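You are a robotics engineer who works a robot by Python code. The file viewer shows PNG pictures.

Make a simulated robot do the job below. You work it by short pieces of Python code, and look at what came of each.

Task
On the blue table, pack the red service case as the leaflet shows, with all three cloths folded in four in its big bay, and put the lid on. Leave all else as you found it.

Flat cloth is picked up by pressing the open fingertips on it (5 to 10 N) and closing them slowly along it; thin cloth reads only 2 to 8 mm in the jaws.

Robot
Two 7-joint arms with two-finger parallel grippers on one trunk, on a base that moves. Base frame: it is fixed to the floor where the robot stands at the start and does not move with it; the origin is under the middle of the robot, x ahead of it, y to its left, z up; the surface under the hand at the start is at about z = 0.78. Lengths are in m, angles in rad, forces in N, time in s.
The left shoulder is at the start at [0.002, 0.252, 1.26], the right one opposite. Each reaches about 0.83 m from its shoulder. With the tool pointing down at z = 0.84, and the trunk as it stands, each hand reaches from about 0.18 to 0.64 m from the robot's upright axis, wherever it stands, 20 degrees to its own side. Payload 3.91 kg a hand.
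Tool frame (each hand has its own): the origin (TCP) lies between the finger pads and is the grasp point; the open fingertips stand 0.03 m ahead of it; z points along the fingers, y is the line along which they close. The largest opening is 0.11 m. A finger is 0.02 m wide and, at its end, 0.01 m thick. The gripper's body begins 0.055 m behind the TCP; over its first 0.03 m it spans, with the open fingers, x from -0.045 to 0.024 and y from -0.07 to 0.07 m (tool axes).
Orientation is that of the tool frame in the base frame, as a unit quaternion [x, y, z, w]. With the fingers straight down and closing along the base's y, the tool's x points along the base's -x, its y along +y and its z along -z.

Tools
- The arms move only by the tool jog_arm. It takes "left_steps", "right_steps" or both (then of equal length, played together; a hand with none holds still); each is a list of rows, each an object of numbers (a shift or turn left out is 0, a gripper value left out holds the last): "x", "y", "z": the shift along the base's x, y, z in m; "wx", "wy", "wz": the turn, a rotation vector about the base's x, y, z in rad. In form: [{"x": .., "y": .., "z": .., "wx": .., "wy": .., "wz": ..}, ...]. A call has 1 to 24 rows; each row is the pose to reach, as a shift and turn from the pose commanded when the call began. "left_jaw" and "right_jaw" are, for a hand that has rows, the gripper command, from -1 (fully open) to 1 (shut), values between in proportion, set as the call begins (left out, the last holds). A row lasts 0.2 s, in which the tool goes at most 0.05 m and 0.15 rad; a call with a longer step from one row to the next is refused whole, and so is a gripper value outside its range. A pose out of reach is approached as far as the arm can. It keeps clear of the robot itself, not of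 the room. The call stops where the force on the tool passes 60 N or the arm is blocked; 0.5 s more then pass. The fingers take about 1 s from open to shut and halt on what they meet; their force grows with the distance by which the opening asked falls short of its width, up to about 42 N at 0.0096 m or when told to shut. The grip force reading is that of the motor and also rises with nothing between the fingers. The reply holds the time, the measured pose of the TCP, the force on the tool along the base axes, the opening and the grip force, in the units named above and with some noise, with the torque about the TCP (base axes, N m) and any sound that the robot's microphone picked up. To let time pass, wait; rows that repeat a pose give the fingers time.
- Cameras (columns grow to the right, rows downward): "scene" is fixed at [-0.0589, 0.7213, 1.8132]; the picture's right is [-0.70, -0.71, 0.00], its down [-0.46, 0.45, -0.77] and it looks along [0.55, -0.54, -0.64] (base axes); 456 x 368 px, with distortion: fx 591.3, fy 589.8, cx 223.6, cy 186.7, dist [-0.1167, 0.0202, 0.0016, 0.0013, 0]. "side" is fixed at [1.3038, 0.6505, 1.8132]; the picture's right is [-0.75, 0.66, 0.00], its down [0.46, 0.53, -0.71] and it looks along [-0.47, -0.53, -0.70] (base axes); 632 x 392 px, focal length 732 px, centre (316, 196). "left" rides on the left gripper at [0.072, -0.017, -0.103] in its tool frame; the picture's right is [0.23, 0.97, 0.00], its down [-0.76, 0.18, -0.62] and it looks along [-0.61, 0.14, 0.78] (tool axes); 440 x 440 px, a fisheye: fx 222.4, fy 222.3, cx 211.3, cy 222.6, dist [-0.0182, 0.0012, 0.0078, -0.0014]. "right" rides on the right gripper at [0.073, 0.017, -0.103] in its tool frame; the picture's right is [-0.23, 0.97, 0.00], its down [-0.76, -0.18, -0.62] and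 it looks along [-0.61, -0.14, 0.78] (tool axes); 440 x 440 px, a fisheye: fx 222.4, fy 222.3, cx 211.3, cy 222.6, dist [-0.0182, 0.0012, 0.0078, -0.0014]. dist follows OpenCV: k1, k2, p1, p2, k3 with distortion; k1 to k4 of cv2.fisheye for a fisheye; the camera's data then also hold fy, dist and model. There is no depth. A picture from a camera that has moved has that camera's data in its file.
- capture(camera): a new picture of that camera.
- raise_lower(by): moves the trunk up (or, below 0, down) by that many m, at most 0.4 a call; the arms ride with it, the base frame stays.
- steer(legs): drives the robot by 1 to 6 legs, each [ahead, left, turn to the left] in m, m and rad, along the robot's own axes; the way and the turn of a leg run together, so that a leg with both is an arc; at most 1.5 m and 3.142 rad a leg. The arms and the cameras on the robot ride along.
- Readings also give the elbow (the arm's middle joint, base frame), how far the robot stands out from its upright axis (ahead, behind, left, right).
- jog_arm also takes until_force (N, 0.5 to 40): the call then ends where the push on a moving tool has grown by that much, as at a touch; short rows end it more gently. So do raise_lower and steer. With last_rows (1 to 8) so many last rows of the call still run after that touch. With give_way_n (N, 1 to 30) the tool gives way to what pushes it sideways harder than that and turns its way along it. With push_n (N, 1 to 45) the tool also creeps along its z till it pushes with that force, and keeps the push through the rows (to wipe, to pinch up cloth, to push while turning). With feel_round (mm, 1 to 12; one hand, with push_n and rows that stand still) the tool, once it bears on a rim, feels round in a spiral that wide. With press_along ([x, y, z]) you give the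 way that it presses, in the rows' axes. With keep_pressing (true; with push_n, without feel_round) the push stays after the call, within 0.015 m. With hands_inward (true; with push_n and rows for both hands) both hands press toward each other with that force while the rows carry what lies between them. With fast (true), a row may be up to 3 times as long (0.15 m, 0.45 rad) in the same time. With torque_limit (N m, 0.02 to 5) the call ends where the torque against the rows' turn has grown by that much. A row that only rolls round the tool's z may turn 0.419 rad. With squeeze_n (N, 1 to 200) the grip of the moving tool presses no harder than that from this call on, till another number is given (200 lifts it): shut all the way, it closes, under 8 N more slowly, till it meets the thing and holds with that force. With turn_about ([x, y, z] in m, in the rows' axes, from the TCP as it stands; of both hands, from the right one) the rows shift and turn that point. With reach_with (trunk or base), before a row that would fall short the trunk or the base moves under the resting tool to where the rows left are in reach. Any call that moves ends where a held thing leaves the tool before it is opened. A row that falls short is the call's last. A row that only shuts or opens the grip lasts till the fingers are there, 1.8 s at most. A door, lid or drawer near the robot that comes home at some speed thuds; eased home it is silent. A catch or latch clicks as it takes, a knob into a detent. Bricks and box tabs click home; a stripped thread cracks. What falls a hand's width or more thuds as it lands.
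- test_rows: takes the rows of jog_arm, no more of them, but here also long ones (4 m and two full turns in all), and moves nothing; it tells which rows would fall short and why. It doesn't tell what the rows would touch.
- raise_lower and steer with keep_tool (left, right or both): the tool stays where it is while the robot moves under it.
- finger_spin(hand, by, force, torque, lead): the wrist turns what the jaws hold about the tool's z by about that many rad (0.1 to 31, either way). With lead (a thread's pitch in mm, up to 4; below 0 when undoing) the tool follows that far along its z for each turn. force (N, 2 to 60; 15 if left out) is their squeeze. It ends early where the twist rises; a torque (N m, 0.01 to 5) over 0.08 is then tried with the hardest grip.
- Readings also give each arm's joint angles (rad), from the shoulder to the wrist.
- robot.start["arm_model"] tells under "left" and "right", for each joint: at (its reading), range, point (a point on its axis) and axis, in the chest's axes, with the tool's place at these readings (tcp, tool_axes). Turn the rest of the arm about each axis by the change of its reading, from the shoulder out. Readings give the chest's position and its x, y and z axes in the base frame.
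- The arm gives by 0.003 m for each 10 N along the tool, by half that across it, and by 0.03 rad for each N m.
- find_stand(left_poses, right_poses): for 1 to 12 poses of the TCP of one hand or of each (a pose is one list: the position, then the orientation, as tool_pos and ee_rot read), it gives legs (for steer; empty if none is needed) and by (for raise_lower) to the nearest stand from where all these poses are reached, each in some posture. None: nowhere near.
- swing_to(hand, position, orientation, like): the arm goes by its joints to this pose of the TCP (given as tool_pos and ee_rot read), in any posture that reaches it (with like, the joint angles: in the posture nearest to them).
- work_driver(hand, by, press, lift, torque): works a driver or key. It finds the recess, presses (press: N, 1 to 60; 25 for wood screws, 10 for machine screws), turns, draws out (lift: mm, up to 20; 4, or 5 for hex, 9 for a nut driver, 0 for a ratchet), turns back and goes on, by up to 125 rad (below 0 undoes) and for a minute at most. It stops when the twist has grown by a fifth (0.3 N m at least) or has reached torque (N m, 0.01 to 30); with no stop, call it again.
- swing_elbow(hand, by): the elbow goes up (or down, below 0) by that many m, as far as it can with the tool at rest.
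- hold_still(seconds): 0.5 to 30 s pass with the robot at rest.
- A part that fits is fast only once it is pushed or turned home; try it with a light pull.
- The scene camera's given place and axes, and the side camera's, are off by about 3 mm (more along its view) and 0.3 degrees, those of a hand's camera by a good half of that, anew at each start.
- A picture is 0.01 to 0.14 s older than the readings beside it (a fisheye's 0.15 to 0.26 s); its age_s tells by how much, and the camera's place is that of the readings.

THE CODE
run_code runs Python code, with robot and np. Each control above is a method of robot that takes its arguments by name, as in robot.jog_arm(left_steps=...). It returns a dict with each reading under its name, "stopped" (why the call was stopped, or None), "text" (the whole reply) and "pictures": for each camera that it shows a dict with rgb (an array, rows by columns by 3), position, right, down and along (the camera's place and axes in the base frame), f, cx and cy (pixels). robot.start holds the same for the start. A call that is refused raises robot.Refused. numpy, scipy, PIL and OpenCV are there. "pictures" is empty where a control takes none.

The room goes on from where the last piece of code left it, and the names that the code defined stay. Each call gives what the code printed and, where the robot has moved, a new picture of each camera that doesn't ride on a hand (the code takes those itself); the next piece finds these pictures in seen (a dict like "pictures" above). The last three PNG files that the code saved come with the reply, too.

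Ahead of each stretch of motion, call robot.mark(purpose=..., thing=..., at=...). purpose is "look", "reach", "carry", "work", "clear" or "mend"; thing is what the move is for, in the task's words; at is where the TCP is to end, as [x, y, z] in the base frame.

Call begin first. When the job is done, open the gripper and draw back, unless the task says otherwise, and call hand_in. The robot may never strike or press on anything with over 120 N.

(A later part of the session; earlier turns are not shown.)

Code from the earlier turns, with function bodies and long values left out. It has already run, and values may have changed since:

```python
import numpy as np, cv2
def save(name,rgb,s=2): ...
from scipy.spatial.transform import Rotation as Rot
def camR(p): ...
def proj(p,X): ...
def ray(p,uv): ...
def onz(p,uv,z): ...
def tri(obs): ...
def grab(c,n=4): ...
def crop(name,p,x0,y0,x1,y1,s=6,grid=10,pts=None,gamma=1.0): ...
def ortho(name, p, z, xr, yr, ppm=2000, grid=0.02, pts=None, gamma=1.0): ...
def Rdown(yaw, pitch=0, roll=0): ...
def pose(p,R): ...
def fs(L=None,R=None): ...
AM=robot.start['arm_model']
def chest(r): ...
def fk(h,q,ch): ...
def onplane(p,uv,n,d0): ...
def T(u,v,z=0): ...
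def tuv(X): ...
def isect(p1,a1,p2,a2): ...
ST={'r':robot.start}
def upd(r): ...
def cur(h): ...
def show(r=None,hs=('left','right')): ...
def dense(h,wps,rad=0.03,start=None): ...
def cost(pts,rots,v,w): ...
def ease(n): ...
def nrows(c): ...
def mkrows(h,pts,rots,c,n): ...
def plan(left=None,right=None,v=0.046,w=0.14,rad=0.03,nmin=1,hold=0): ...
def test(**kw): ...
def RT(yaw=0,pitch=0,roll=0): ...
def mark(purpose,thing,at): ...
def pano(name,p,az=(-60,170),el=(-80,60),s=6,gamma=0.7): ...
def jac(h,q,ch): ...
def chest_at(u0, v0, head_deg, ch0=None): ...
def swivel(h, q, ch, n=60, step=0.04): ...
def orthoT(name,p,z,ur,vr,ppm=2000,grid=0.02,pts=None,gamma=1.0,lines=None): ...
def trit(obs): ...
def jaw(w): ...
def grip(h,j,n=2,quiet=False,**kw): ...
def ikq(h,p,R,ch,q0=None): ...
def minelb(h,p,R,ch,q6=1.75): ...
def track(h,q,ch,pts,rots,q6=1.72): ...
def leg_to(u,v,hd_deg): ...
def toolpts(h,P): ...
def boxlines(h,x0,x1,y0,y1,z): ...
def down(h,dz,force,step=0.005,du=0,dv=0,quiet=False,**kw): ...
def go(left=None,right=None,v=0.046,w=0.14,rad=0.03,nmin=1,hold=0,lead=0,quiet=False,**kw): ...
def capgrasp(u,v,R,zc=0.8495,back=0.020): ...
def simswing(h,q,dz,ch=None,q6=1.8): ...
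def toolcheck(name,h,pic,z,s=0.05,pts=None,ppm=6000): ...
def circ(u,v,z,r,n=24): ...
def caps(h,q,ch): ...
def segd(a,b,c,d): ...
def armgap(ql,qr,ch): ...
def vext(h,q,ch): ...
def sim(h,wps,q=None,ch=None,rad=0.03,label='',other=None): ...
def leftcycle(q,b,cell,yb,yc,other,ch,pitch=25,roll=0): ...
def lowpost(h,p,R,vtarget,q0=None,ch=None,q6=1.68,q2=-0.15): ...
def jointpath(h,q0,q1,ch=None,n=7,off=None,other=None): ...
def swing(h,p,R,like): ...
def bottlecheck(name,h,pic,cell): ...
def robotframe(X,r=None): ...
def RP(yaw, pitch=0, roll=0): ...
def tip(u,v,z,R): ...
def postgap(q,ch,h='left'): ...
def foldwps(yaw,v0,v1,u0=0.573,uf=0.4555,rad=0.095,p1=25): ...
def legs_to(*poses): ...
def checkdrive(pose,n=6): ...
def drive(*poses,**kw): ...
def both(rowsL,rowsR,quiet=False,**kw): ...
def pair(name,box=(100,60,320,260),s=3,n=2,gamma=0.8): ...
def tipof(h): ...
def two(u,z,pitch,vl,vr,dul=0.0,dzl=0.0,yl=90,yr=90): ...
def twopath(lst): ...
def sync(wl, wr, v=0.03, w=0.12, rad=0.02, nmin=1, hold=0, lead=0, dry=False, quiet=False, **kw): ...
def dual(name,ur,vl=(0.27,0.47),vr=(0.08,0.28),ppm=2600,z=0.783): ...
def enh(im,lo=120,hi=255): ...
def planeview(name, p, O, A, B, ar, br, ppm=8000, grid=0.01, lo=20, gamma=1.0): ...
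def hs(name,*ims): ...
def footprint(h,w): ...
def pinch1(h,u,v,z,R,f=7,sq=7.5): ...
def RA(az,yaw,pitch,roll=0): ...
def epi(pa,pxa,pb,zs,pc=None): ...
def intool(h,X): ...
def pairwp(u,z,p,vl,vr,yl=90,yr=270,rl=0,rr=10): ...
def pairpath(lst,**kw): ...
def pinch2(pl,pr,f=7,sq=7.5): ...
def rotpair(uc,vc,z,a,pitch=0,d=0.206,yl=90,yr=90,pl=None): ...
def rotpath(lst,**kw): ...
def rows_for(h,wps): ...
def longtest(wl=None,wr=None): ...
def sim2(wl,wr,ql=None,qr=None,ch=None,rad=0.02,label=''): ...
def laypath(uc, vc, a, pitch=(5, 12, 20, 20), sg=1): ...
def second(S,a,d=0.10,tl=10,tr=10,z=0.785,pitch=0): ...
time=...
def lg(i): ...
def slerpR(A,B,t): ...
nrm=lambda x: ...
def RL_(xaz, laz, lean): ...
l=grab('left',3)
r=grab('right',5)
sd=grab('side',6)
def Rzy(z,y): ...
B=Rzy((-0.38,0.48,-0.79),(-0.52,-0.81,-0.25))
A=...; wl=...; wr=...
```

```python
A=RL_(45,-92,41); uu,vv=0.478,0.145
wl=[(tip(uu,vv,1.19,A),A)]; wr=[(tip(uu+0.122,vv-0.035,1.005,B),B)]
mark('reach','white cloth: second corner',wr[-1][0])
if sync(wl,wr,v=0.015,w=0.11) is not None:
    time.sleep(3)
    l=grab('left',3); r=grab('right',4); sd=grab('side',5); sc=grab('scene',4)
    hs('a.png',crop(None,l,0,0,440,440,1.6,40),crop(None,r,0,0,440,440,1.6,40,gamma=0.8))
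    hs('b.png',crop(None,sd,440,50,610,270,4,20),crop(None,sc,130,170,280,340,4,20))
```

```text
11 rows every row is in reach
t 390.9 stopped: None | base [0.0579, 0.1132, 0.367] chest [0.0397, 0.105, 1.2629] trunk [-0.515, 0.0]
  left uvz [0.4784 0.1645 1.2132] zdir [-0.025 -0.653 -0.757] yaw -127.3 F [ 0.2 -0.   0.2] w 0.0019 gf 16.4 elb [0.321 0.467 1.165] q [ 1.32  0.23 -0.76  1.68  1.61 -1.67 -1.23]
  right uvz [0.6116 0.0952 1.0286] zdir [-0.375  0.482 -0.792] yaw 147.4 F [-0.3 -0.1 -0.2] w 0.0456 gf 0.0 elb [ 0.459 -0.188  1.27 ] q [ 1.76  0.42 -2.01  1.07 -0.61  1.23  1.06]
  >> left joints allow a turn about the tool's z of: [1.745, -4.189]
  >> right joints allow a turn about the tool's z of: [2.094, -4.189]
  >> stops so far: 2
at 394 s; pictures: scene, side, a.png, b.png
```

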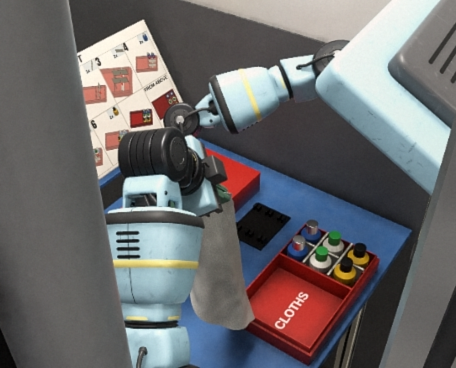

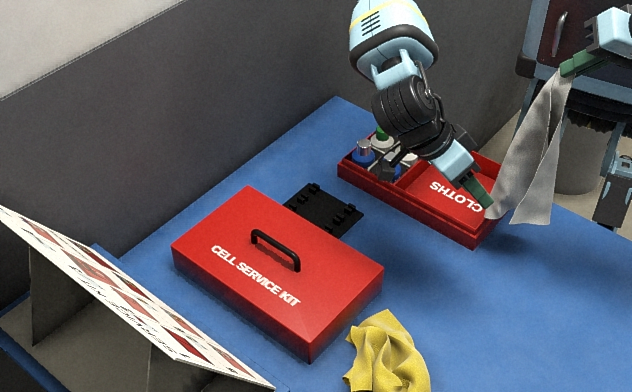

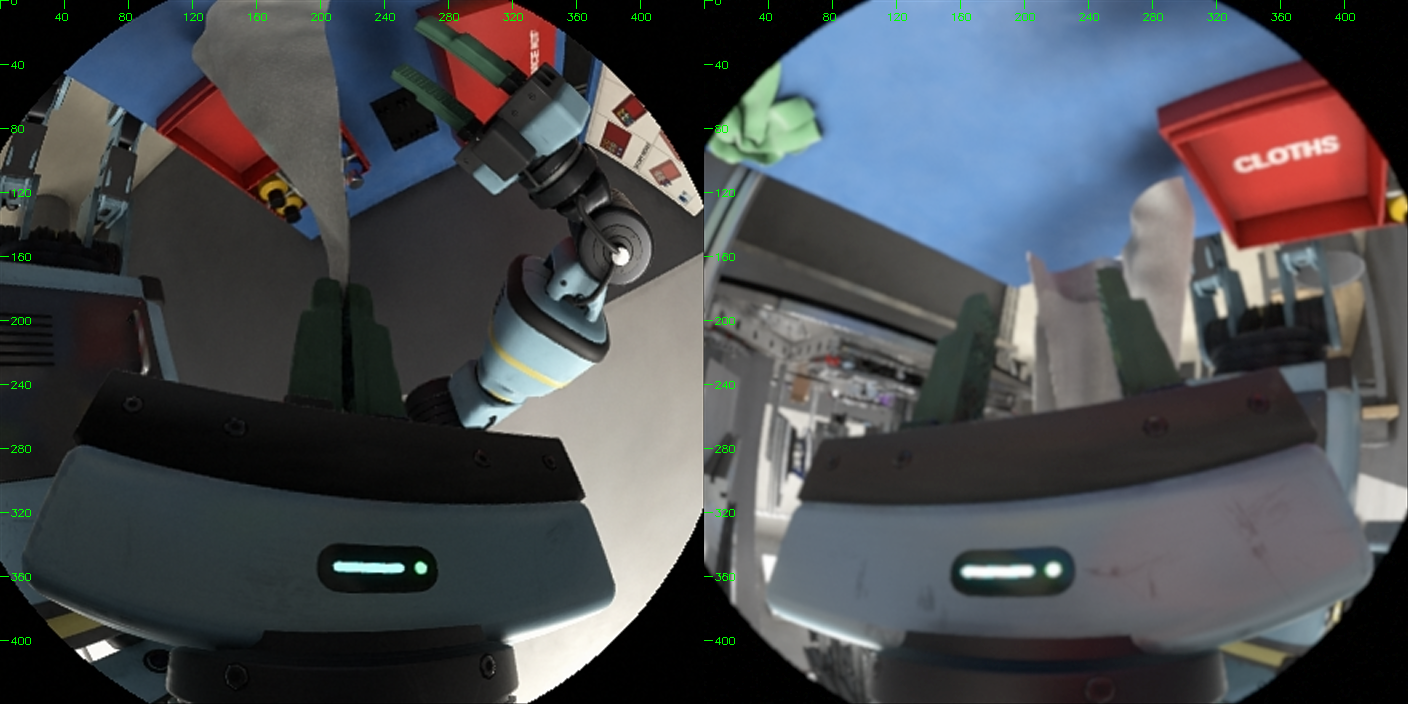

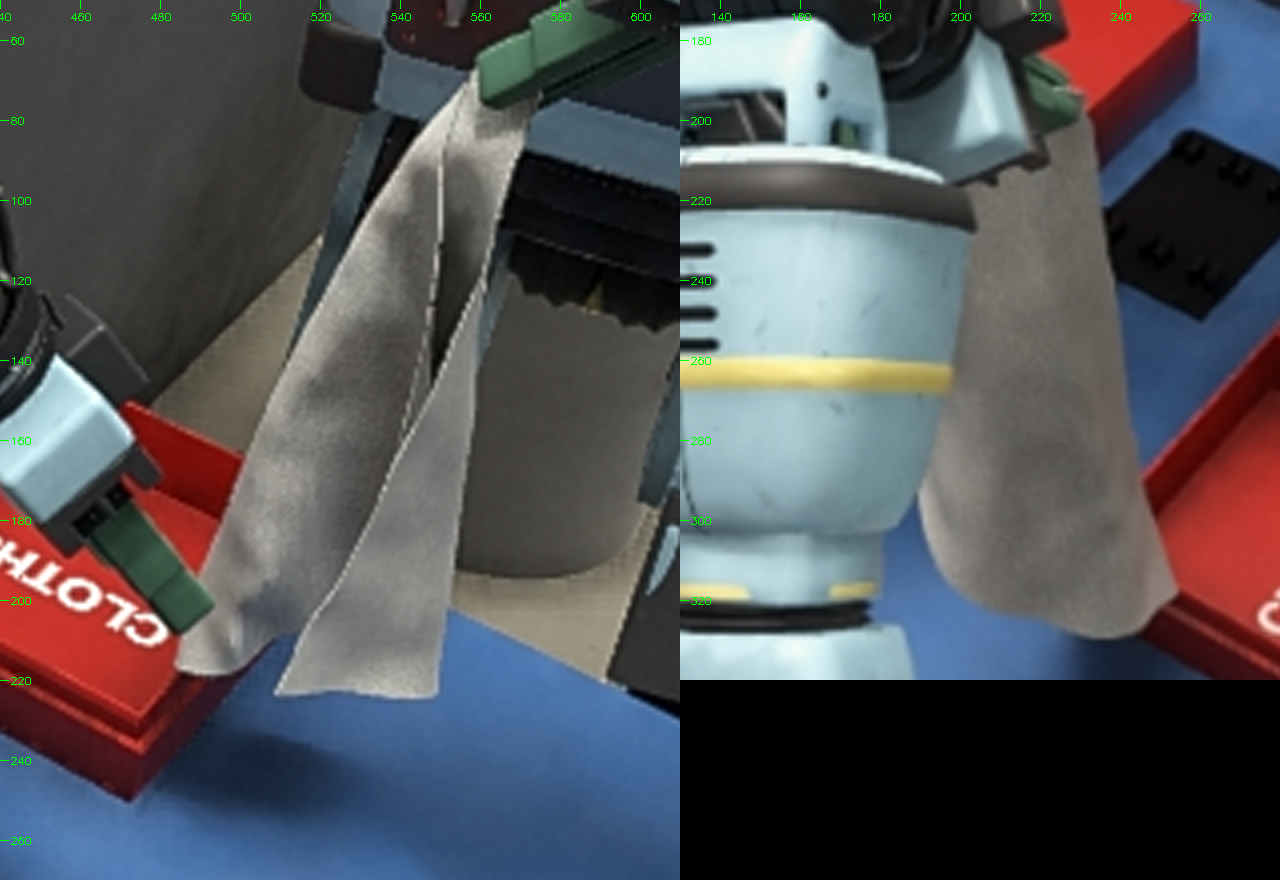

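```python
r=grab('right',6); sd=grab('side',6)
hs('a.png',crop(None,r,170,130,280,260,7,10,gamma=0.7),crop(None,sd,495,150,565,235,8,10))
C,e=trit([(sd,(509,223.5)),(r,(203,157))]); print('Tn',C,e,intool('right',T(*C)))
for px in [(549,223),(521,201),(530,183)]:
    print(px)
    for z in (0.92,0.94,0.96,0.98,1.0,1.02):
        X=onz(sd,[px],z)[0]; print('   ',np.round(tuv(X),3),'d %.3f'%np.linalg.norm(tuv(X)-tipof('left')),np.round(proj(r,X)[0]))
```

```text
Tn [0.5681 0.1604 0.9494] [array([-0.2,  0.5]), array([0.3, 0.7])] [-0.0101 -0.0108  0.1105]
(549, 223)
    [0.495 0.202 0.92 ] d 0.277 [222. 171.]
    [0.515 0.207 0.94 ] d 0.261 [208. 179.]
    [0.535 0.212 0.96 ] d 0.247 [192. 188.]
    [0.555 0.218 0.98 ] d 0.236 [174. 199.]
    [0.575 0.223 1.   ] d 0.228 [155. 210.]
    [0.595 0.228 1.02 ] d 0.223 [134. 223.]
(521, 201)
    [0.478 0.141 0.92 ] d 0.271 [266. 166.]
    [0.499 0.147 0.94 ] d 0.251 [252. 174.]
    [0.519 0.154 0.96 ] d 0.234 [237. 183.]
    [0.54 0.16 0.98] d 0.220 [219. 194.]
    [0.56  0.167 1.   ] d 0.209 [198. 207.]
    [0.581 0.174 1.02 ] d 0.201 [174. 222.]
(530, 183)
    [0.428 0.131 0.92 ] d 0.275 [289. 180.]
    [0.449 0.138 0.94 ] d 0.252 [278. 188.]
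    [0.471 0.145 0.96 ] d 0.231 [265. 196.]
    [0.493 0.152 0.98 ] d 0.211 [251. 207.]
    [0.514 0.158 1.   ] d 0.194 [234. 219.]
    [0.536 0.165 1.02 ] d 0.181 [214. 232.]
at 394 s; pictures: a.png
```

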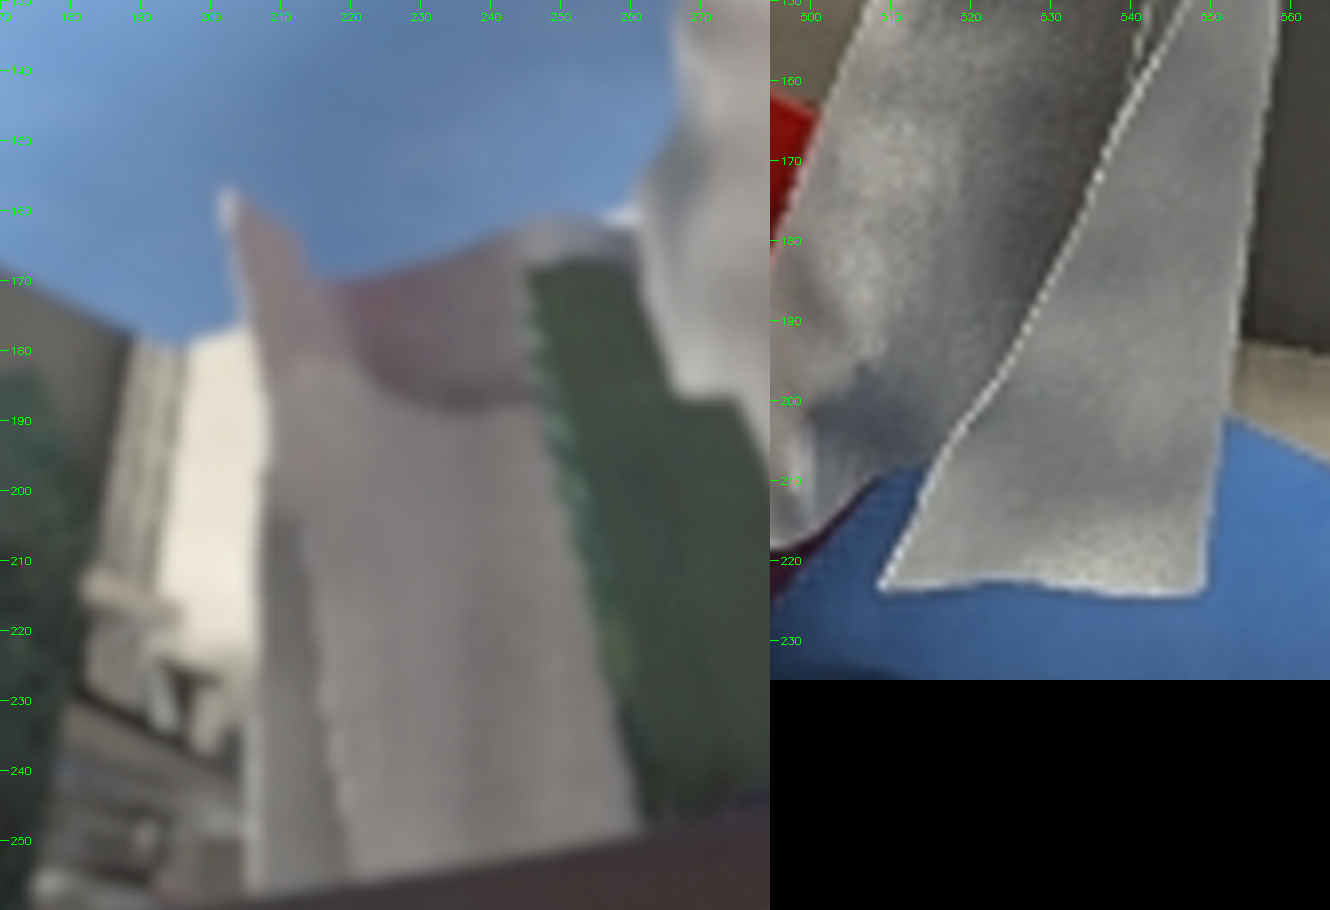

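```python
N=np.array([-0.478,-0.797,-0.26]); d=ray(r,[(213,182)])[0]; o=r['position']; t=((T(*C)-o)@T(*N))/(d@T(*N)); print('Bf',tuv(o+d*t),np.linalg.norm(tuv(o+d*t)-C))
B2=Rzy((-0.45,0.51,-0.735),N); xg=tuv(B2.apply([1,0,0])); zg=tuv(B2.apply([0,0,1])); print(xg,zg)
tg=C-0.008*xg+0.022*zg
wr=[(tip(*(tg-0.05*zg),B2),B2),(tip(*tg,B2),B2)]
sim('right',wr)
mark('reach','white cloth: second corner',wr[-1][0])
if test(right=wr,v=0.02):
    go(right=wr,v=0.02,right_jaw=jaw(0.034))
    time.sleep(0.7)
    l=grab('left',2); r=grab('right',4); sd=grab('side',4)
    hs('a.png',crop(None,r,140,110,300,270,4.5,20,gamma=0.7),crop(None,sd,480,165,565,250,7,10))
```

```text
Bf [0.5319 0.1793 0.9579] 0.04170877391334707
[ 0.7434 -0.2425 -0.6234] [-0.4494  0.5093 -0.734 ]
 right elb v[-0.188,-0.148] u[0.46,0.46] zmin 1.22 end [ 0.459 -0.148  1.221] err 0.0000 mg j3 0.55 gap 0.106 vext[-0.253,0.203] q [ 1.6   0.3  -1.99  1.04 -0.58  1.13  1.01]
7 rows: every row is in reach
t 395.5 stopped: None | base [0.0579, 0.1132, 0.367] chest [0.0398, 0.1051, 1.2629] trunk [-0.515, 0.0]
  right uvz [0.5655 0.1587 0.9598] zdir [-0.453  0.507 -0.734] yaw 149.3 F [-0.2  0.   0. ] w 0.0335 gf 0.0 elb [ 0.458 -0.147  1.219] q [ 1.6   0.3  -1.98  1.03 -0.6   1.13  1.01]
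  >> right joints allow a turn about the tool's z of: [2.269, -4.189]
  >> stops so far: 2
at 395 s; pictures: scene, side, a.png
```

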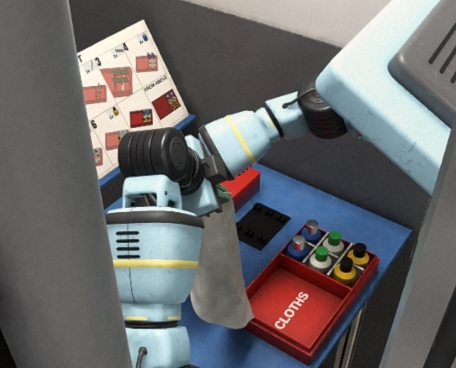

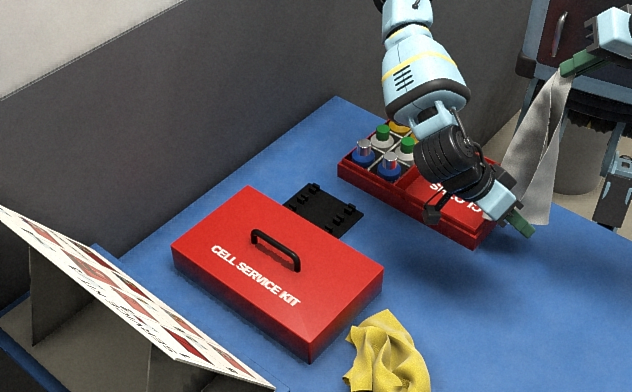

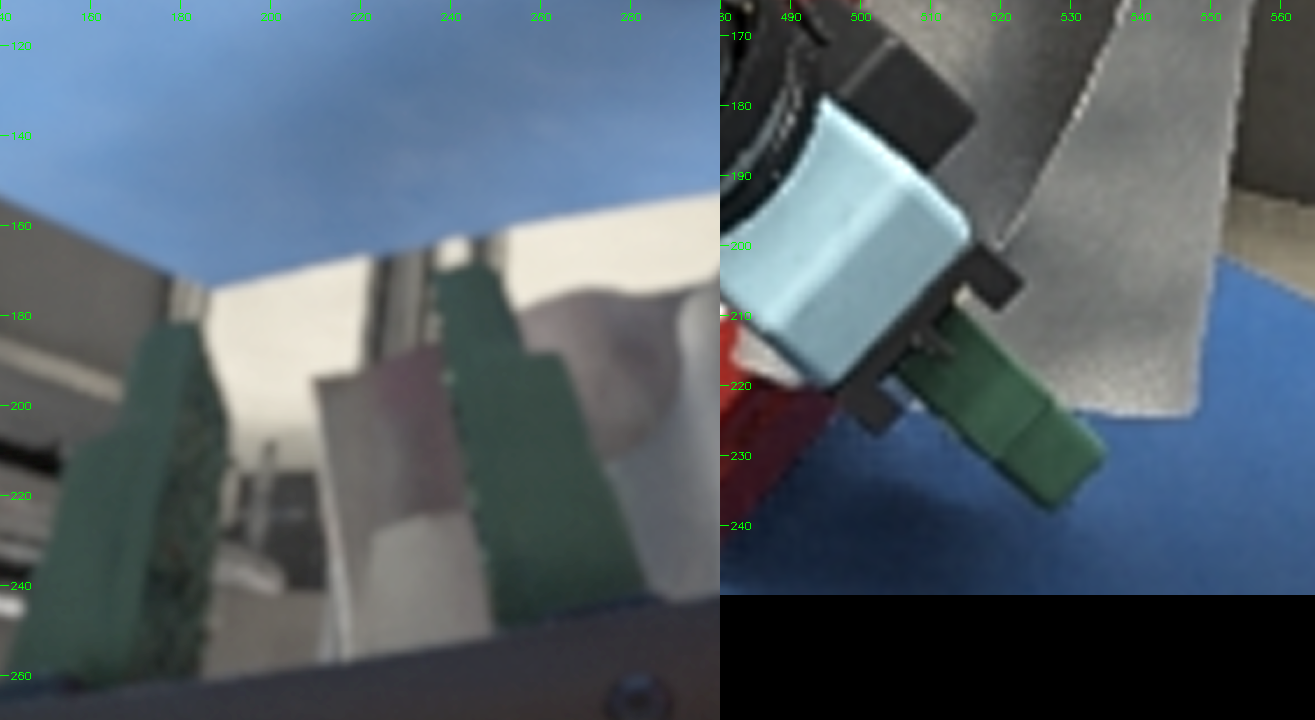

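```python
print(np.round(proj(r,T(*C))),np.round(proj(r,T(0.5319,0.1793,0.9579))),intool('right',T(*C)),intool('right',T(0.5319,0.1793,0.9579)))
p_,R_=cur('right')
for x in(0.01,-0.01):
    for z in(0.03,0.01): print(x,z,np.round(proj(r,p_+R_.apply([x,0,z]))))
mark('work','white cloth: grip second corner',p_)
grip('right',1.0,2,squeeze_n=15)
r=grab('right',3); sd=grab('side',3)
hs('a.png',crop(None,r,140,110,300,270,4.5,20,gamma=0.7),crop(None,sd,480,165,565,250,7,10))
```

```text
[[209. 192.]] [[220. 220.]] [0.008  0.0001 0.0073] [-0.0288 -0.0001  0.0271]
0.01 0.03 [[208. 172.]]
0.01 0.01 [[208. 187.]]
-0.01 0.03 [[215. 197.]]
-0.01 0.01 [[215. 214.]]
t 398.0 stopped: None | base [0.0579, 0.1132, 0.367] chest [0.0397, 0.1052, 1.2629] trunk [-0.515, 0.0]
  right uvz [0.5656 0.1586 0.9598] zdir [-0.452  0.507 -0.734] yaw 149.2 F [-0.1  0.  -0.1] w 0.0019 gf 17.2 elb [ 0.458 -0.147  1.219] q [ 1.6   0.3  -1.98  1.03 -0.6   1.13  1.01]
  >> right joints allow a turn about the tool's z of: [2.269, -4.189]
  >> stops so far: 2
at 398 s; pictures: scene, side, a.png
```

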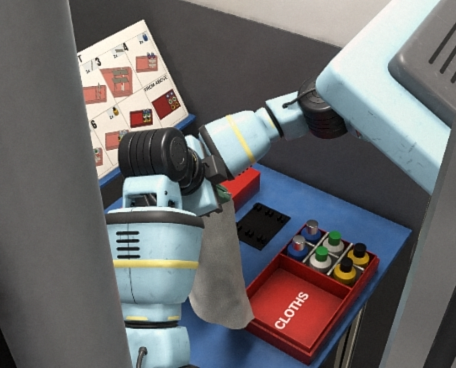

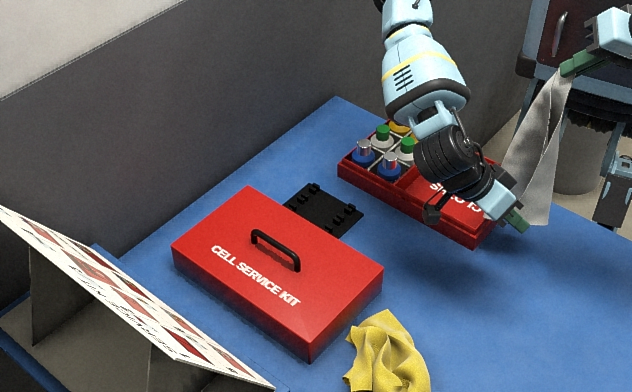

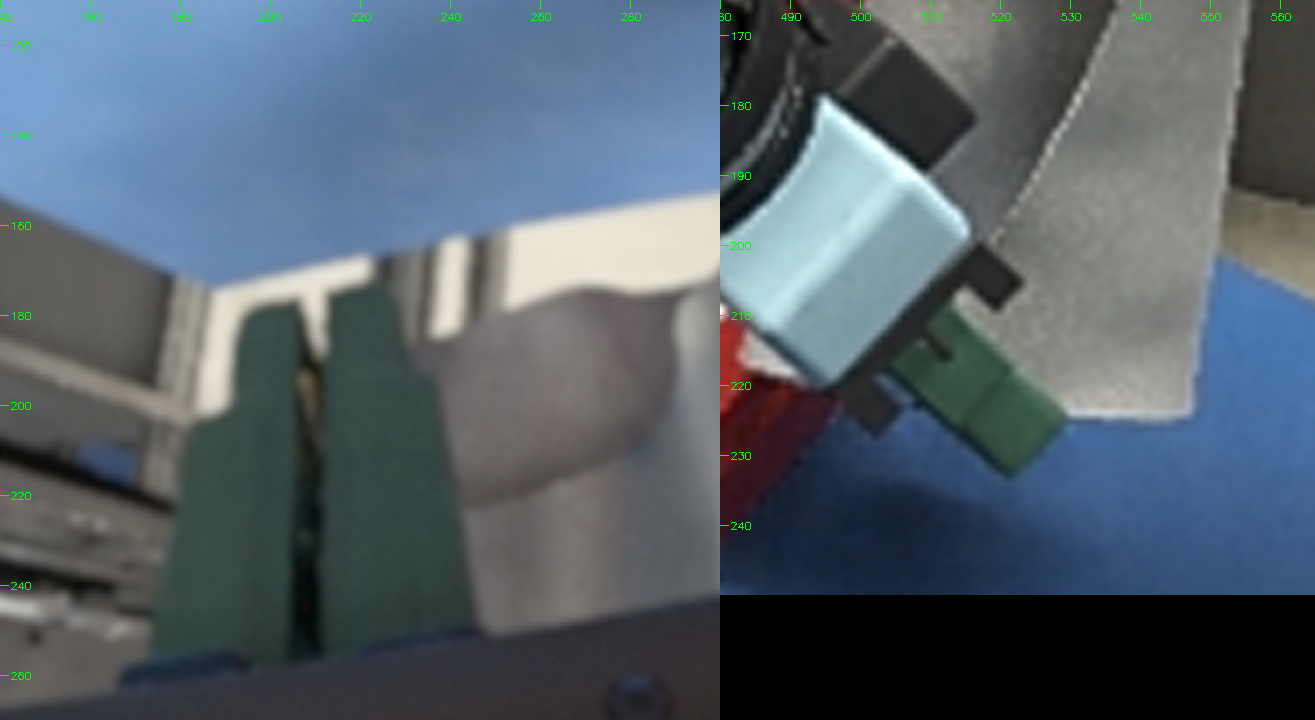

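```python
pl_,Rl_=cur('left'); pr_,Rr_=cur('right')
RH=RA(55,180,62); print((RH*Rr_.inv()).as_rotvec(),np.degrees((RH*Rr_.inv()).magnitude()))
RM=RA(70,0,62)
for nm,Rm in(('geo',slerpR(Rr_,RH,0.5)),('via',Rzy((0.2,0.8,-0.56),(-0.1,-0.55,-0.83))),('via2',Rzy((0.25,0.9,-0.35),(-0.05,-0.35,-0.93)))):
    print(nm,np.round(tuv(Rm.apply([0,0,1])),2),np.round(tuv(Rm.apply([1,0,0])),2))
    A1=RL_(60,-75,48)
    wl=[(tip(0.47,0.235,1.14,slerpR(Rl_,A1,0.5)),slerpR(Rl_,A1,0.5)),(tip(0.49,0.255,1.04,A1),A1)]
    wr=[(tip(0.60,0.13,1.06,Rm),Rm),(tip(0.595,0.165,1.19,RH),RH)]
    sim2(wl,wr); sim('left',wl); longtest(wl,wr)
```

```text
[ 0.4789 -1.7941  0.8256] 116.43623559499711
geo [ 0.12  0.51 -0.85] [0.96 0.16 0.23]
 gap 0.067 (5, 3, 0.34)
    left elb v[0.467,0.549] end [0.201 0.549 1.062] err 0.0000 mg j6 0.33 q [ 0.86  0.56 -0.65  1.84  1.46 -1.38 -1.42] post -0.003
    right elb v[-0.282,-0.147] end [ 0.409 -0.282  1.378] err 0.0000 mg j3 0.35 q [ 2.18  0.69 -2.07  2.03 -2.37  0.46  1.25] 
 left elb v[0.467,0.549] u[0.20,0.32] zmin 1.06 end [0.201 0.549 1.062] err 0.0000 mg j6 0.33 gap 0.084 vext[0.117,0.614] q [ 0.86  0.56 -0.65  1.84  1.46 -1.38 -1.42]
TEST: every row is in reach
via [ 0.2   0.8  -0.56] [ 0.97 -0.22  0.03]
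 gap 0.088 (5, 3, 0.26)
    left elb v[0.467,0.549] end [0.201 0.549 1.062] err 0.0000 mg j6 0.33 q [ 0.86  0.56 -0.65  1.84  1.46 -1.38 -1.42] post -0.003
    right elb v[-0.292,-0.147] end [ 0.369 -0.21   1.482] err 0.0000 mg j3 0.00 q [ 2.55  0.4  -2.56  2.03 -0.18 -0.29 -0.62] 
 left elb v[0.467,0.549] u[0.20,0.32] zmin 1.06 end [0.201 0.549 1.062] err 0.0000 mg j6 0.33 gap 0.084 vext[0.117,0.614] q [ 0.86  0.56 -0.65  1.84  1.46 -1.38 -1.42]
TEST: every row is in reach
via2 [ 0.25  0.9  -0.35] [ 0.97 -0.25  0.04]
 gap 0.094 (5, 5, 0.68)
    left elb v[0.467,0.549] end [0.201 0.549 1.062] err 0.0000 mg j6 0.33 q [ 0.86  0.56 -0.65  1.84  1.46 -1.38 -1.42] post -0.003
    right elb v[-0.321,-0.147] end [ 0.369 -0.211  1.481] err 0.0000 mg j3 0.00 q [ 2.55  0.4  -2.56  2.03 -0.18 -0.29 -0.62] 
 left elb v[0.467,0.549] u[0.20,0.32] zmin 1.06 end [0.201 0.549 1.062] err 0.0000 mg j6 0.33 gap 0.084 vext[0.117,0.614] q [ 0.86  0.56 -0.65  1.84  1.46 -1.38 -1.42]
TEST: every row is in reach
at 398 s; pictures: scene, side
```

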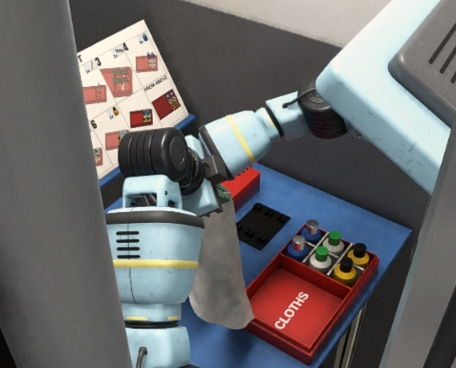

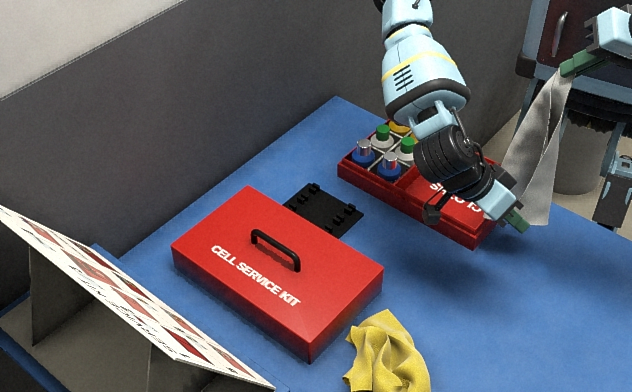

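```python
ch=chest(ST['r'])
def hand(a,pitch,roll,dog):   # pair frame a, lean forward by pitch, lean left by roll, dog = extra turn about own z (deg, + = yaw left)
    return RA(a,90,pitch,roll)*Rot.from_rotvec([0,0,-np.radians(dog)])
CL=np.array([-0.009,0,0.002]); CR=np.array([0.008,0,0.0073])
def upair(uc,vc,z,a,pl,pr,dogl,dogr,rl=0,rr=-8,d=0.235,dzl=0):
    e=np.array([-np.sin(np.radians(a)),np.cos(np.radians(a))])*d/2
    A=hand(a,pl,rl,dogl); B=hand(a,pr,rr,dogr)
    return (tip(uc+e[0],vc+e[1],z+dzl,A),A),(tip(uc-e[0],vc-e[1],z,B),B)
pl_,Rl_=cur('left'); pr_,Rr_=cur('right')
for a,dogl,rl in[(0,105,0),(0,95,-15),(10,85,-15),(10,95,0)]:
    n=np.array([np.cos(np.radians(a)),np.sin(np.radians(a))]); E=np.array([0.56,0.27])
    P=[upair(*(E+n*s),z,a,p,pr,dogl,25,rl=rl) for s,z,p,pr in((0.03,1.075,38,36),(0.025,1.03,36,34),(-0.01,1.01,34,32),(-0.14,0.89,22,15),(-0.09,0.875,15,15),(-0.05,0.835,10,15),(-0.03,0.797,5,15))]
    A=slerpR(Rl_,P[0][0][1],0.5); B=slerpR(Rr_,P[0][1][1],0.5)
    wl=[(tip(0.50,0.27,1.15,A),A)]+[p[0] for p in P]; wr=[(tip(0.61,0.14,1.01,B),B)]+[p[1] for p in P]
    print(a,dogl,rl,np.degrees((P[0][0][1]*Rl_.inv()).as_rotvec()),np.degrees((P[0][1][1]*Rr_.inv()).as_rotvec()))
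    sim2(wl[:2],wr[:2]); sim2(wl,wr); longtest(wl,wr)
```

```text
0 105 0 [ 54.9182 -39.6175 -14.7192] [-25.7707 -57.7326 -46.9924]
 gap 0.072 (3, 3, 0.94)
    left elb v[0.467,0.587] end [0.235 0.587 1.162] err 0.0000 mg j6 0.25 q [ 1.27  0.68 -1.05  1.85  0.83 -1.42 -2.08] post -0.003
    right elb v[-0.171,-0.011] end [ 0.35  -0.011  1.47 ] err 0.0000 mg j3 0.00 q [ 2.47 -0.21 -2.57  1.72 -1.41  0.76  2.95] 
 gap 0.067 (3, 3, 0.57)
    left elb v[0.467,0.620] end [0.242 0.525 1.081] err 0.0000 mg j6 0.25 q [ 1.03  0.48 -1.25  1.3   0.97 -1.34 -2.31] post -0.055
    right elb v[-0.171,0.041] end [ 0.43  -0.005  1.249] err 0.0456 mg j3 0.00 q [ 1.73 -0.18 -2.57  1.34 -1.55  0.78  2.91] 
TEST: every row is in reach
0 95 -15 [ 44.5444 -46.1115 -17.2771] [-25.7707 -57.7326 -46.9924]
 gap 0.088 (5, 3, 0.6)
    left elb v[0.467,0.595] end [0.213 0.595 1.14 ] err 0.0000 mg j6 0.30 q [ 1.14  0.72 -0.89  1.82  0.99 -1.28 -2.28] post -0.014
    right elb v[-0.171,-0.011] end [ 0.35  -0.011  1.47 ] err 0.0000 mg j3 0.00 q [ 2.47 -0.21 -2.57  1.72 -1.41  0.76  2.95] 
 gap 0.089 (5, 3, 0.14)
    left elb v[0.467,0.631] end [0.223 0.537 1.07 ] err 0.0000 mg j6 0.30 q [ 0.96  0.52 -1.09  1.23  1.19 -1.25 -2.7 ] post -0.080
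    right elb v[-0.171,0.041] end [ 0.43  -0.005  1.249] err 0.0456 mg j3 0.00 q [ 1.73 -0.18 -2.57  1.34 -1.55  0.78  2.91] 
TEST: every row is in reach
10 85 -15 [ 51.6009 -44.8915 -17.6886] [-20.4126 -59.098  -38.0262]
 gap 0.092 (5, 3, 0.6)
    left elb v[0.467,0.605] end [0.206 0.605 1.149] err 0.0000 mg j6 0.28 q [ 1.17  0.77 -0.97  1.95  0.88 -1.34 -2.17] post -0.020
    right elb v[-0.174,-0.031] end [ 0.366 -0.031  1.465] err 0.0000 mg j3 0.00 q [ 2.44 -0.14 -2.57  1.71 -1.52  0.69  2.83] 
 gap 0.093 (5, 3, 0.14)
    left elb v[0.467,0.628] end [0.206 0.556 1.073] err 0.0000 mg j6 0.28 q [ 0.94  0.6  -1.16  1.39  1.15 -1.19 -2.58] post -0.075
    right elb v[-0.174,-0.020] end [ 0.446 -0.08   1.185] err 0.0000 mg j3 0.00 q [ 1.51  0.08 -2.15  1.32 -1.95  1.06  2.64] 
TEST: every row is in reach
10 95 0 [ 60.991  -36.7107 -15.7344] [-20.4126 -59.098  -38.0262]
 gap 0.075 (3, 3, 0.85)
    left elb v[0.467,0.592] end [0.236 0.592 1.177] err 0.0000 mg j6 0.24 q [ 1.33  0.7  -1.16  1.93  0.79 -1.51 -2.  ] post -0.004
    right elb v[-0.174,-0.031] end [ 0.366 -0.031  1.465] err 0.0000 mg j3 0.00 q [ 2.44 -0.14 -2.57  1.71 -1.52  0.69  2.83] 
 gap 0.071 (3, 3, 1.0)
    left elb v[0.467,0.610] end [0.237 0.537 1.086] err 0.0000 mg j6 0.24 q [ 1.05  0.52 -1.32  1.4   0.98 -1.33 -2.22] post -0.042
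    right elb v[-0.174,-0.020] end [ 0.446 -0.08   1.185] err 0.0000 mg j3 0.00 q [ 1.51  0.08 -2.15  1.32 -1.95  1.06  2.64] 
TEST: every row is in reach
at 398 s; pictures: scene, side
```

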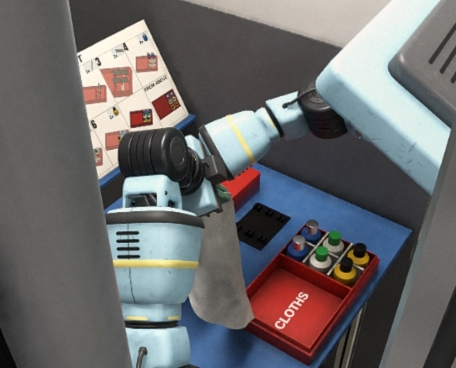

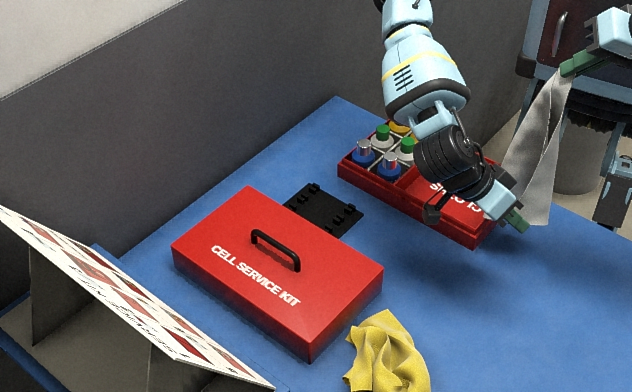

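```python
def jpath(h,q0,q1,n=15):
    ch=chest(ST['r']); out=[]
    for t in np.linspace(0,1,n):
        q=np.array(q0)+(np.array(q1)-np.array(q0))*t; tcp,Rt,P,_=fk(h,q,ch); out.append((q,tuv(tcp+Rt@np.array([0,0,0.03])),tuv(P[3]),Rt))
    return out
qL0=np.array(ST['r']['left_joint angles']); qR0=np.array(ST['r']['right_joint angles'])
print(np.round(AM['left']['range'],2).T)
for a,dogl in[(0,115),(5,110),(10,105)]:
    n=np.array([np.cos(np.radians(a)),np.sin(np.radians(a))]); E=np.array([0.57,0.262])
    P=[upair(*(E+n*s),z,a,p,pr,dogl,0) for s,z,p,pr in((0.04,1.075,42,36),(0.03,1.03,40,34),(-0.005,1.01,38,32),(-0.14,0.89,26,15),(-0.09,0.875,18,15),(-0.05,0.835,12,15),(-0.03,0.797,8,15))]
    ql=lowpost('left',*P[0][0],0.41,q6=1.72)
    qr,err=ikq('right',*P[0][1],ch,[2.0,0.4,-2.0,1.7,1.1,-1.1,0.2]); print(np.round(qr,2),err,np.round(tuv(fk('right',qr,ch)[2][3]),3))
    sim2([p[0] for p in P[1:]],[p[1] for p in P[1:]],ql,qr)
    sim('left',[p[0] for p in P[1:]],q=ql,other=qr)
```

```text
[[-1.15 -0.4  -2.57  0.03 -2.86 -2.01 -3.  ]
 [ 2.97  2.57  2.57  2.51  2.86  2.01  3.  ]]
posture [ 0.8   0.1  -0.27  1.82  0.22 -1.72 -2.55] elbow [0.246 0.42  1.022] vext [0.283 0.485]
[ 2.04  0.19 -2.03  1.68  1.25 -1.34  0.14] 5.856669330879549e-13 [ 0.444 -0.116  1.362]
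 gap 0.083 (3, 2, 0.56)
    left elb v[0.410,0.431] end [0.204 0.41  0.986] err 0.0000 mg j6 0.24 q [ 0.64  0.1  -0.37  1.3   0.25 -1.62 -2.58] post 0.008
    right elb v[-0.116,-0.073] end [ 0.446 -0.073  1.189] err 0.0000 mg j3 0.40 q [ 1.52  0.06 -2.17  1.33  1.24 -1.09  0.11] 
 left elb v[0.407,0.429] u[0.08,0.25] zmin 0.94 end [0.203 0.407 0.985] err 0.0000 mg j6 0.24 gap 0.086 vext[0.283,0.494] q [ 0.63  0.09 -0.36  1.3   0.24 -1.62 -2.59]
posture [ 0.84  0.24 -0.42  1.86  0.29 -1.72 -2.4 ] elbow [0.241 0.463 1.034] vext [0.283 0.528]
[ 2.04  0.21 -2.04  1.67  1.23 -1.28  0.05] 4.1472865996575006e-13 [ 0.445 -0.123  1.361]
 gap 0.083 (3, 2, 0.69)
    left elb v[0.436,0.477] end [0.198 0.436 0.99 ] err 0.0000 mg j6 0.25 q [ 0.65  0.19 -0.51  1.36  0.36 -1.61 -2.47] post -0.038
    right elb v[-0.123,-0.078] end [ 0.447 -0.078  1.19 ] err 0.0000 mg j3 0.39 q [ 1.53  0.08 -2.18  1.32  1.23 -1.06  0.01] 
 left elb v[0.436,0.477] u[0.08,0.24] zmin 0.96 end [0.198 0.436 0.99 ] err 0.0000 mg j6 0.26 gap 0.086 vext[0.281,0.542] q [ 0.65  0.19 -0.51  1.36  0.36 -1.61 -2.47]
posture [ 0.91  0.37 -0.59  1.9   0.36 -1.72 -2.24] elbow [0.239 0.501 1.056] vext [0.283 0.566]
[ 2.03  0.23 -2.04  1.66  1.21 -1.22 -0.04] 2.801273005808653e-13 [ 0.446 -0.129  1.36 ]
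 gap 0.082 (3, 2, 0.69)
    left elb v[0.465,0.517] end [0.198 0.465 1.001] err 0.0000 mg j6 0.28 q [ 0.69  0.3  -0.68  1.4   0.49 -1.58 -2.33] post -0.052
    right elb v[-0.129,-0.082] end [ 0.448 -0.082  1.192] err 0.0000 mg j3 0.38 q [ 1.53  0.09 -2.18  1.31  1.23 -1.02 -0.09] 
 left elb v[0.465,0.516] u[0.10,0.24] zmin 0.98 end [0.198 0.465 1.001] err 0.0000 mg j6 0.28 gap 0.086 vext[0.264,0.581] q [ 0.69  0.3  -0.68  1.4   0.49 -1.58 -2.33]
at 398 s; pictures: none, as the robot has not moved
```

```python
a=-5; dogl=100
n=np.array([np.cos(np.radians(a)),np.sin(np.radians(a))]); E=np.array([0.57,0.262])
P=[upair(*(E+n*s),z,a,p,pr,dogl,0) for s,z,p,pr in((0.045,1.075,43,36),(0.03,1.03,41,34),(-0.005,1.01,39,32),(-0.14,0.89,26,15),(-0.09,0.875,18,15),(-0.05,0.835,12,15),(-0.03,0.797,8,15))]
RLi=P[0][0][1]; pLi=tip(0.615,0.325,1.075,RLi)
qli=lowpost('left',pLi,RLi,0.38,q6=1.74)
tR=tipof('right')
for q,t,e,Rt in jpath('left',qL0,qli,9): print(np.round(t,3),np.round(e,3),'d %.3f'%np.linalg.norm(t-tR),'vext %.3f'%vext('left',q,ch)[1],'gap %.3f'%armgap(q,qR0,ch),'post %.3f'%postgap(q,ch))
qr,err=ikq('right',*P[0][1],ch,[2.0,0.4,-2.0,1.7,1.1,-1.1,0.2])
sw=[s for s in swivel('right',qr,ch,n=60)]
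for s in sw[::8]: print('   ',np.round(s[0],2),np.round(s[1],3))
tL=np.array([0.615,0.325,1.075])
qrt=min(sw,key=lambda s:abs(s[1][2]-1.30)+(abs(s[0][5])>1.6))[0]; print(np.round(qrt,2))
for q,t,e,Rt in jpath('right',qR0,qrt,9): print(np.round(t,3),np.round(e,3),'d %.3f'%np.linalg.norm(t-tL),'gap %.3f'%armgap(qli,q,ch),np.round(tuv(Rt[:,2]),2),np.round(tuv(Rt[:,0]),2))
```

```text
posture [ 0.79 -0.01 -0.29  1.81  0.16 -1.7  -2.87] elbow [0.251 0.383 1.019] vext [0.248 0.448]
[0.477 0.145 1.19 ] [0.32  0.467 1.164] d 0.265 vext 0.532 gap 0.106 post 0.059
[0.504 0.15  1.177] [0.317 0.458 1.144] d 0.245 vext 0.523 gap 0.090 post 0.062
[0.53  0.159 1.166] [0.312 0.448 1.124] d 0.229 vext 0.513 gap 0.078 post 0.064
[0.555 0.174 1.154] [0.305 0.438 1.105] d 0.217 vext 0.503 gap 0.069 post 0.066
[0.577 0.194 1.143] [0.297 0.427 1.086] d 0.207 vext 0.492 gap 0.055 post 0.069
[0.595 0.22  1.129] [0.287 0.416 1.068] d 0.202 vext 0.481 gap 0.050 post 0.071
[0.609 0.251 1.114] [0.277 0.406 1.05 ] d 0.200 vext 0.471 gap 0.056 post 0.074
[0.616 0.286 1.096] [0.264 0.394 1.034] d 0.204 vext 0.459 gap 0.073 post 0.076
[0.615 0.325 1.075] [0.251 0.383 1.019] d 0.214 vext 0.448 gap 0.101 post 0.079
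    [ 2.42 -0.17 -2.55  1.66  1.74 -0.85  0.24] [ 0.365 -0.021  1.46 ]
    [ 2.32 -0.04 -2.4   1.66  1.59 -1.02  0.26] [ 0.394 -0.053  1.439]
    [ 2.2   0.07 -2.24  1.66  1.44 -1.19  0.25] [ 0.42  -0.082  1.409]
    [ 2.07  0.15 -2.07  1.66  1.31 -1.36  0.22] [ 0.44  -0.105  1.372]
    [ 1.93  0.22 -1.89  1.66  1.18 -1.51  0.16] [ 0.453 -0.12   1.33 ]
    [ 1.78  0.25 -1.71  1.66  1.04 -1.66  0.09] [ 0.46  -0.129  1.286]
    [ 1.63  0.26 -1.52  1.66  0.89 -1.79  0.  ] [ 0.461 -0.131  1.242]
    [ 1.48  0.24 -1.35  1.66  0.73 -1.9  -0.11] [ 0.455 -0.126  1.199]
    [ 1.34  0.19 -1.18  1.66  0.56 -1.99 -0.24] [ 0.445 -0.116  1.16 ]
[ 1.85  0.24 -1.8   1.66  1.11 -1.59  0.13]
[0.552 0.174 0.937] [ 0.459 -0.147  1.219] d 0.214 gap 0.101 [-0.45  0.51 -0.73] [ 0.74 -0.24 -0.62]
[0.579 0.253 0.989] [ 0.46  -0.144  1.23 ] d 0.118 gap 0.051 [-0.26  0.77 -0.59] [ 0.77 -0.2  -0.6 ]
[0.615 0.303 1.044] [ 0.461 -0.141  1.241] d 0.038 gap -0.023 [-0.01  0.9  -0.43] [ 0.77 -0.26 -0.58]
[0.654 0.323 1.088] [ 0.461 -0.138  1.252] d 0.041 gap -0.025 [ 0.25  0.91 -0.32] [ 0.71 -0.4  -0.58]
[0.685 0.317 1.109] [ 0.461 -0.136  1.263] d 0.078 gap 0.009 [ 0.49  0.82 -0.31] [ 0.59 -0.57 -0.58]
[0.699 0.291 1.109] [ 0.461 -0.133  1.274] d 0.097 gap 0.006 [ 0.66  0.64 -0.4 ] [ 0.4  -0.75 -0.53]
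[0.69  0.251 1.094] [ 0.46  -0.13   1.286] d 0.107 gap 0.005 [ 0.73  0.4  -0.56] [ 0.18 -0.89 -0.41]
[0.657 0.2   1.078] [ 0.459 -0.128  1.297] d 0.132 gap 0.015 [ 0.69  0.13 -0.71] [ 0.   -0.98 -0.18]
[0.605 0.141 1.075] [ 0.458 -0.126  1.308] d 0.184 gap 0.036 [ 0.58 -0.16 -0.8 ] [-0.09 -0.99  0.14]
at 398 s; pictures: none, as the robot has not moved
```

```python
mark('carry','white cloth: spread it between both hands',P[0][0][0])
swing('left',pLi,RLi,qli)
R1=RA(92,0,62); R2=RA(48,0,66)
wr=[(tip(0.575,0.165,0.96,R1),R1),(tip(0.575,0.17,0.985,R2),R2),P[0][1]]
qr=sim('right',wr); sim('left',[P[0][0]])
test(right=wr,left=[P[0][0]],w=0.14)
```

```text
t 400.0 stopped: stopped (left hand): the arm was blocked; the commanded pose is now the measured one | base [0.0579, 0.1131, 0.367] chest [0.0404, 0.1046, 1.2629] trunk [-0.515, 0.0]
  left uvz [0.5831 0.2929 1.1097] zdir [ 0.545 -0.081 -0.835] yaw -170.6 F [ 0.5  0.  -0.2] w 0.0019 gf 17.2 elb [0.289 0.518 1.146] q [ 1.26  0.42 -0.98  1.74  0.82 -1.58 -2.08]
  >> the left forearm leant on something, up to 30 N
  >> stops so far: 3
  >> stopped (left hand): the arm was blocked; the commanded pose is now the measured one
 right elb v[-0.279,-0.027] u[0.37,0.46] zmin 1.21 end [ 0.371 -0.027  1.457] err 0.0000 mg j3 0.02 gap 0.002 vext[-0.344,0.237] q [ 2.41 -0.15 -2.52  1.66  1.71 -0.88  0.25]
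 left elb v[0.517,0.568] u[0.24,0.29] zmin 1.14 end [0.244 0.568 1.14 ] err 0.0000 mg j6 0.43 gap 0.074 vext[0.216,0.633] q [ 1.2   0.61 -0.97  1.76  0.76 -1.32 -2.32]
23 rows: every row is in reach
at 400 s; pictures: scene, side
```

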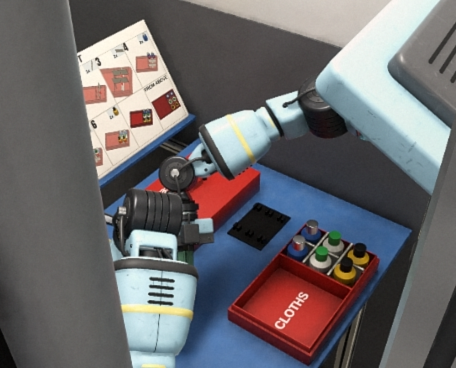

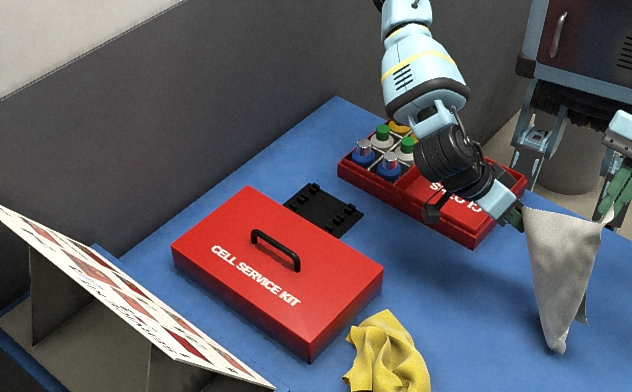

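```python
mark('mend','left elbow clear of the side of the cell',cur('left')[0])
q=simswing('left',ST['r']['left_joint angles'],-0.11,q6=1.95)
r=upd(robot.swing_elbow(hand='left',by=-0.11)); show(r)
print(vext('left',r['left_joint angles'],chest(r)))
```

```text
swing -> [0.275 0.34  1.04 ] [ 0.87 -0.16 -0.26  1.74  0.09 -1.92 -2.76]
t 402.0 stopped: None | base [0.0579, 0.1132, 0.367] chest [0.0402, 0.1051, 1.2632] trunk [-0.515, 0.0]
  left uvz [0.5831 0.2929 1.1114] zdir [ 0.545 -0.08  -0.835] yaw -170.4 F [-0.2  0.   0.3] w 0.0019 gf 16.8 elb [0.275 0.348 1.041] q [ 0.87 -0.13 -0.28  1.74  0.12 -1.92 -2.73]
  right uvz [0.5662 0.1586 0.961 ] zdir [-0.451  0.508 -0.734] yaw 149.3 F [-0.2 -0.3 -0.2] w 0.0019 gf 17.7 elb [ 0.46  -0.148  1.22 ] q [ 1.6   0.3  -1.98  1.03 -0.6   1.13  1.01]
  >> the left forearm leant on something, up to 7 N
  >> stops so far: 3
(np.float64(0.2155627076856295), np.float64(0.41308657104652685))
at 402 s; pictures: scene, side
```

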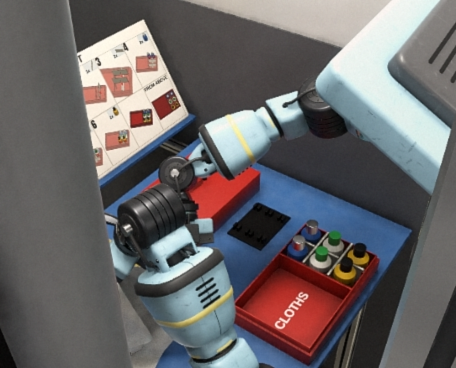

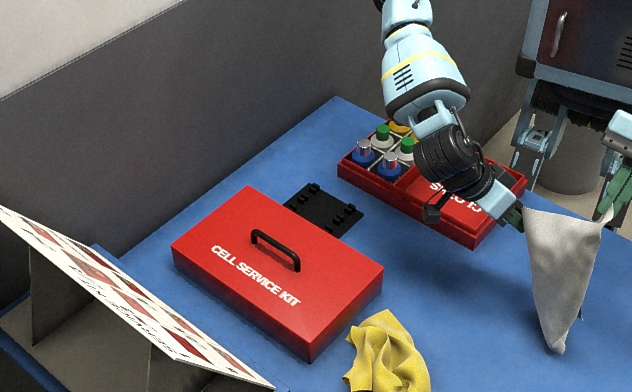

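```python
a=-5; dogl=100
n=np.array([np.cos(np.radians(a)),np.sin(np.radians(a))]); E=np.array([0.57,0.258])
P=[upair(*(E+n*s),z,a,p,pr,dogl,0) for s,z,p,pr in((0.045,1.07,44,36),(0.03,1.03,42,34),(-0.005,1.01,40,32),(-0.14,0.89,26,15),(-0.09,0.875,18,15),(-0.05,0.835,12,15),(-0.03,0.797,8,15))]
pl_,Rl_=cur('left')
R1=RA(92,0,62); R2=RA(48,0,66); R3=slerpR(R2,P[0][1][1],0.5)
wr=[(tip(0.575,0.165,0.965,R1),R1),(tip(0.575,0.17,0.99,R2),R2),P[0][1]]
Rm=slerpR(Rl_,P[0][0][1],0.6)
wl=[(tip(0.615,0.32,1.08,Rm),Rm),(tip(0.62,0.35,1.075,P[0][0][1]),P[0][0][1]),P[0][0]]
ql,qr=sim2(wl,wr)
qr2=simswing('right',qr,-0.11)
sim2([p[0] for p in P[1:]],[p[1] for p in P[1:]],ql,qr2)
sim2([p[0] for p in P[1:]],[p[1] for p in P[1:]],ql,qr)
sync(wl,wr,v=0.03,w=0.14,dry=True)
```

```text
gap 0.074 (5, 3, 0.0)
    left elb v[0.365,0.507] end [0.242 0.507 1.064] err 0.0001 mg j6 0.10 q [ 0.93  0.39 -0.58  1.77  0.53 -1.5  -2.58] post 0.030
    right elb v[-0.279,-0.027] end [ 0.371 -0.027  1.456] err 0.0000 mg j3 0.01 q [ 2.4  -0.15 -2.54  1.68  1.7  -0.86  0.27] 
 swing -> [ 0.449 -0.117  1.348] [ 1.99  0.2  -1.98  1.68  1.23 -1.44  0.2 ]
 gap 0.082 (3, 2, 0.69)
    left elb v[0.467,0.549] end [0.224 0.467 1.021] err 0.0000 mg j7 0.29 q [ 0.79  0.29 -0.74  1.25  0.59 -1.49 -2.71] post -0.064
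    right elb v[-0.117,-0.077] end [ 0.444 -0.077  1.179] err 0.0000 mg j3 0.45 q [ 1.49  0.07 -2.12  1.35  1.21 -1.16  0.19] 
 gap 0.082 (3, 2, 0.69)
    left elb v[0.467,0.549] end [0.224 0.467 1.021] err 0.0000 mg j7 0.29 q [ 0.79  0.29 -0.74  1.25  0.59 -1.49 -2.71] post -0.064
    right elb v[-0.027,0.032] end [ 0.432 -0.008  1.25 ] err 0.0000 mg j3 0.00 q [ 1.73 -0.17 -2.57  1.35  1.61 -0.8   0.27] 
23 rows every row is in reach
at 403 s; pictures: scene, side
```

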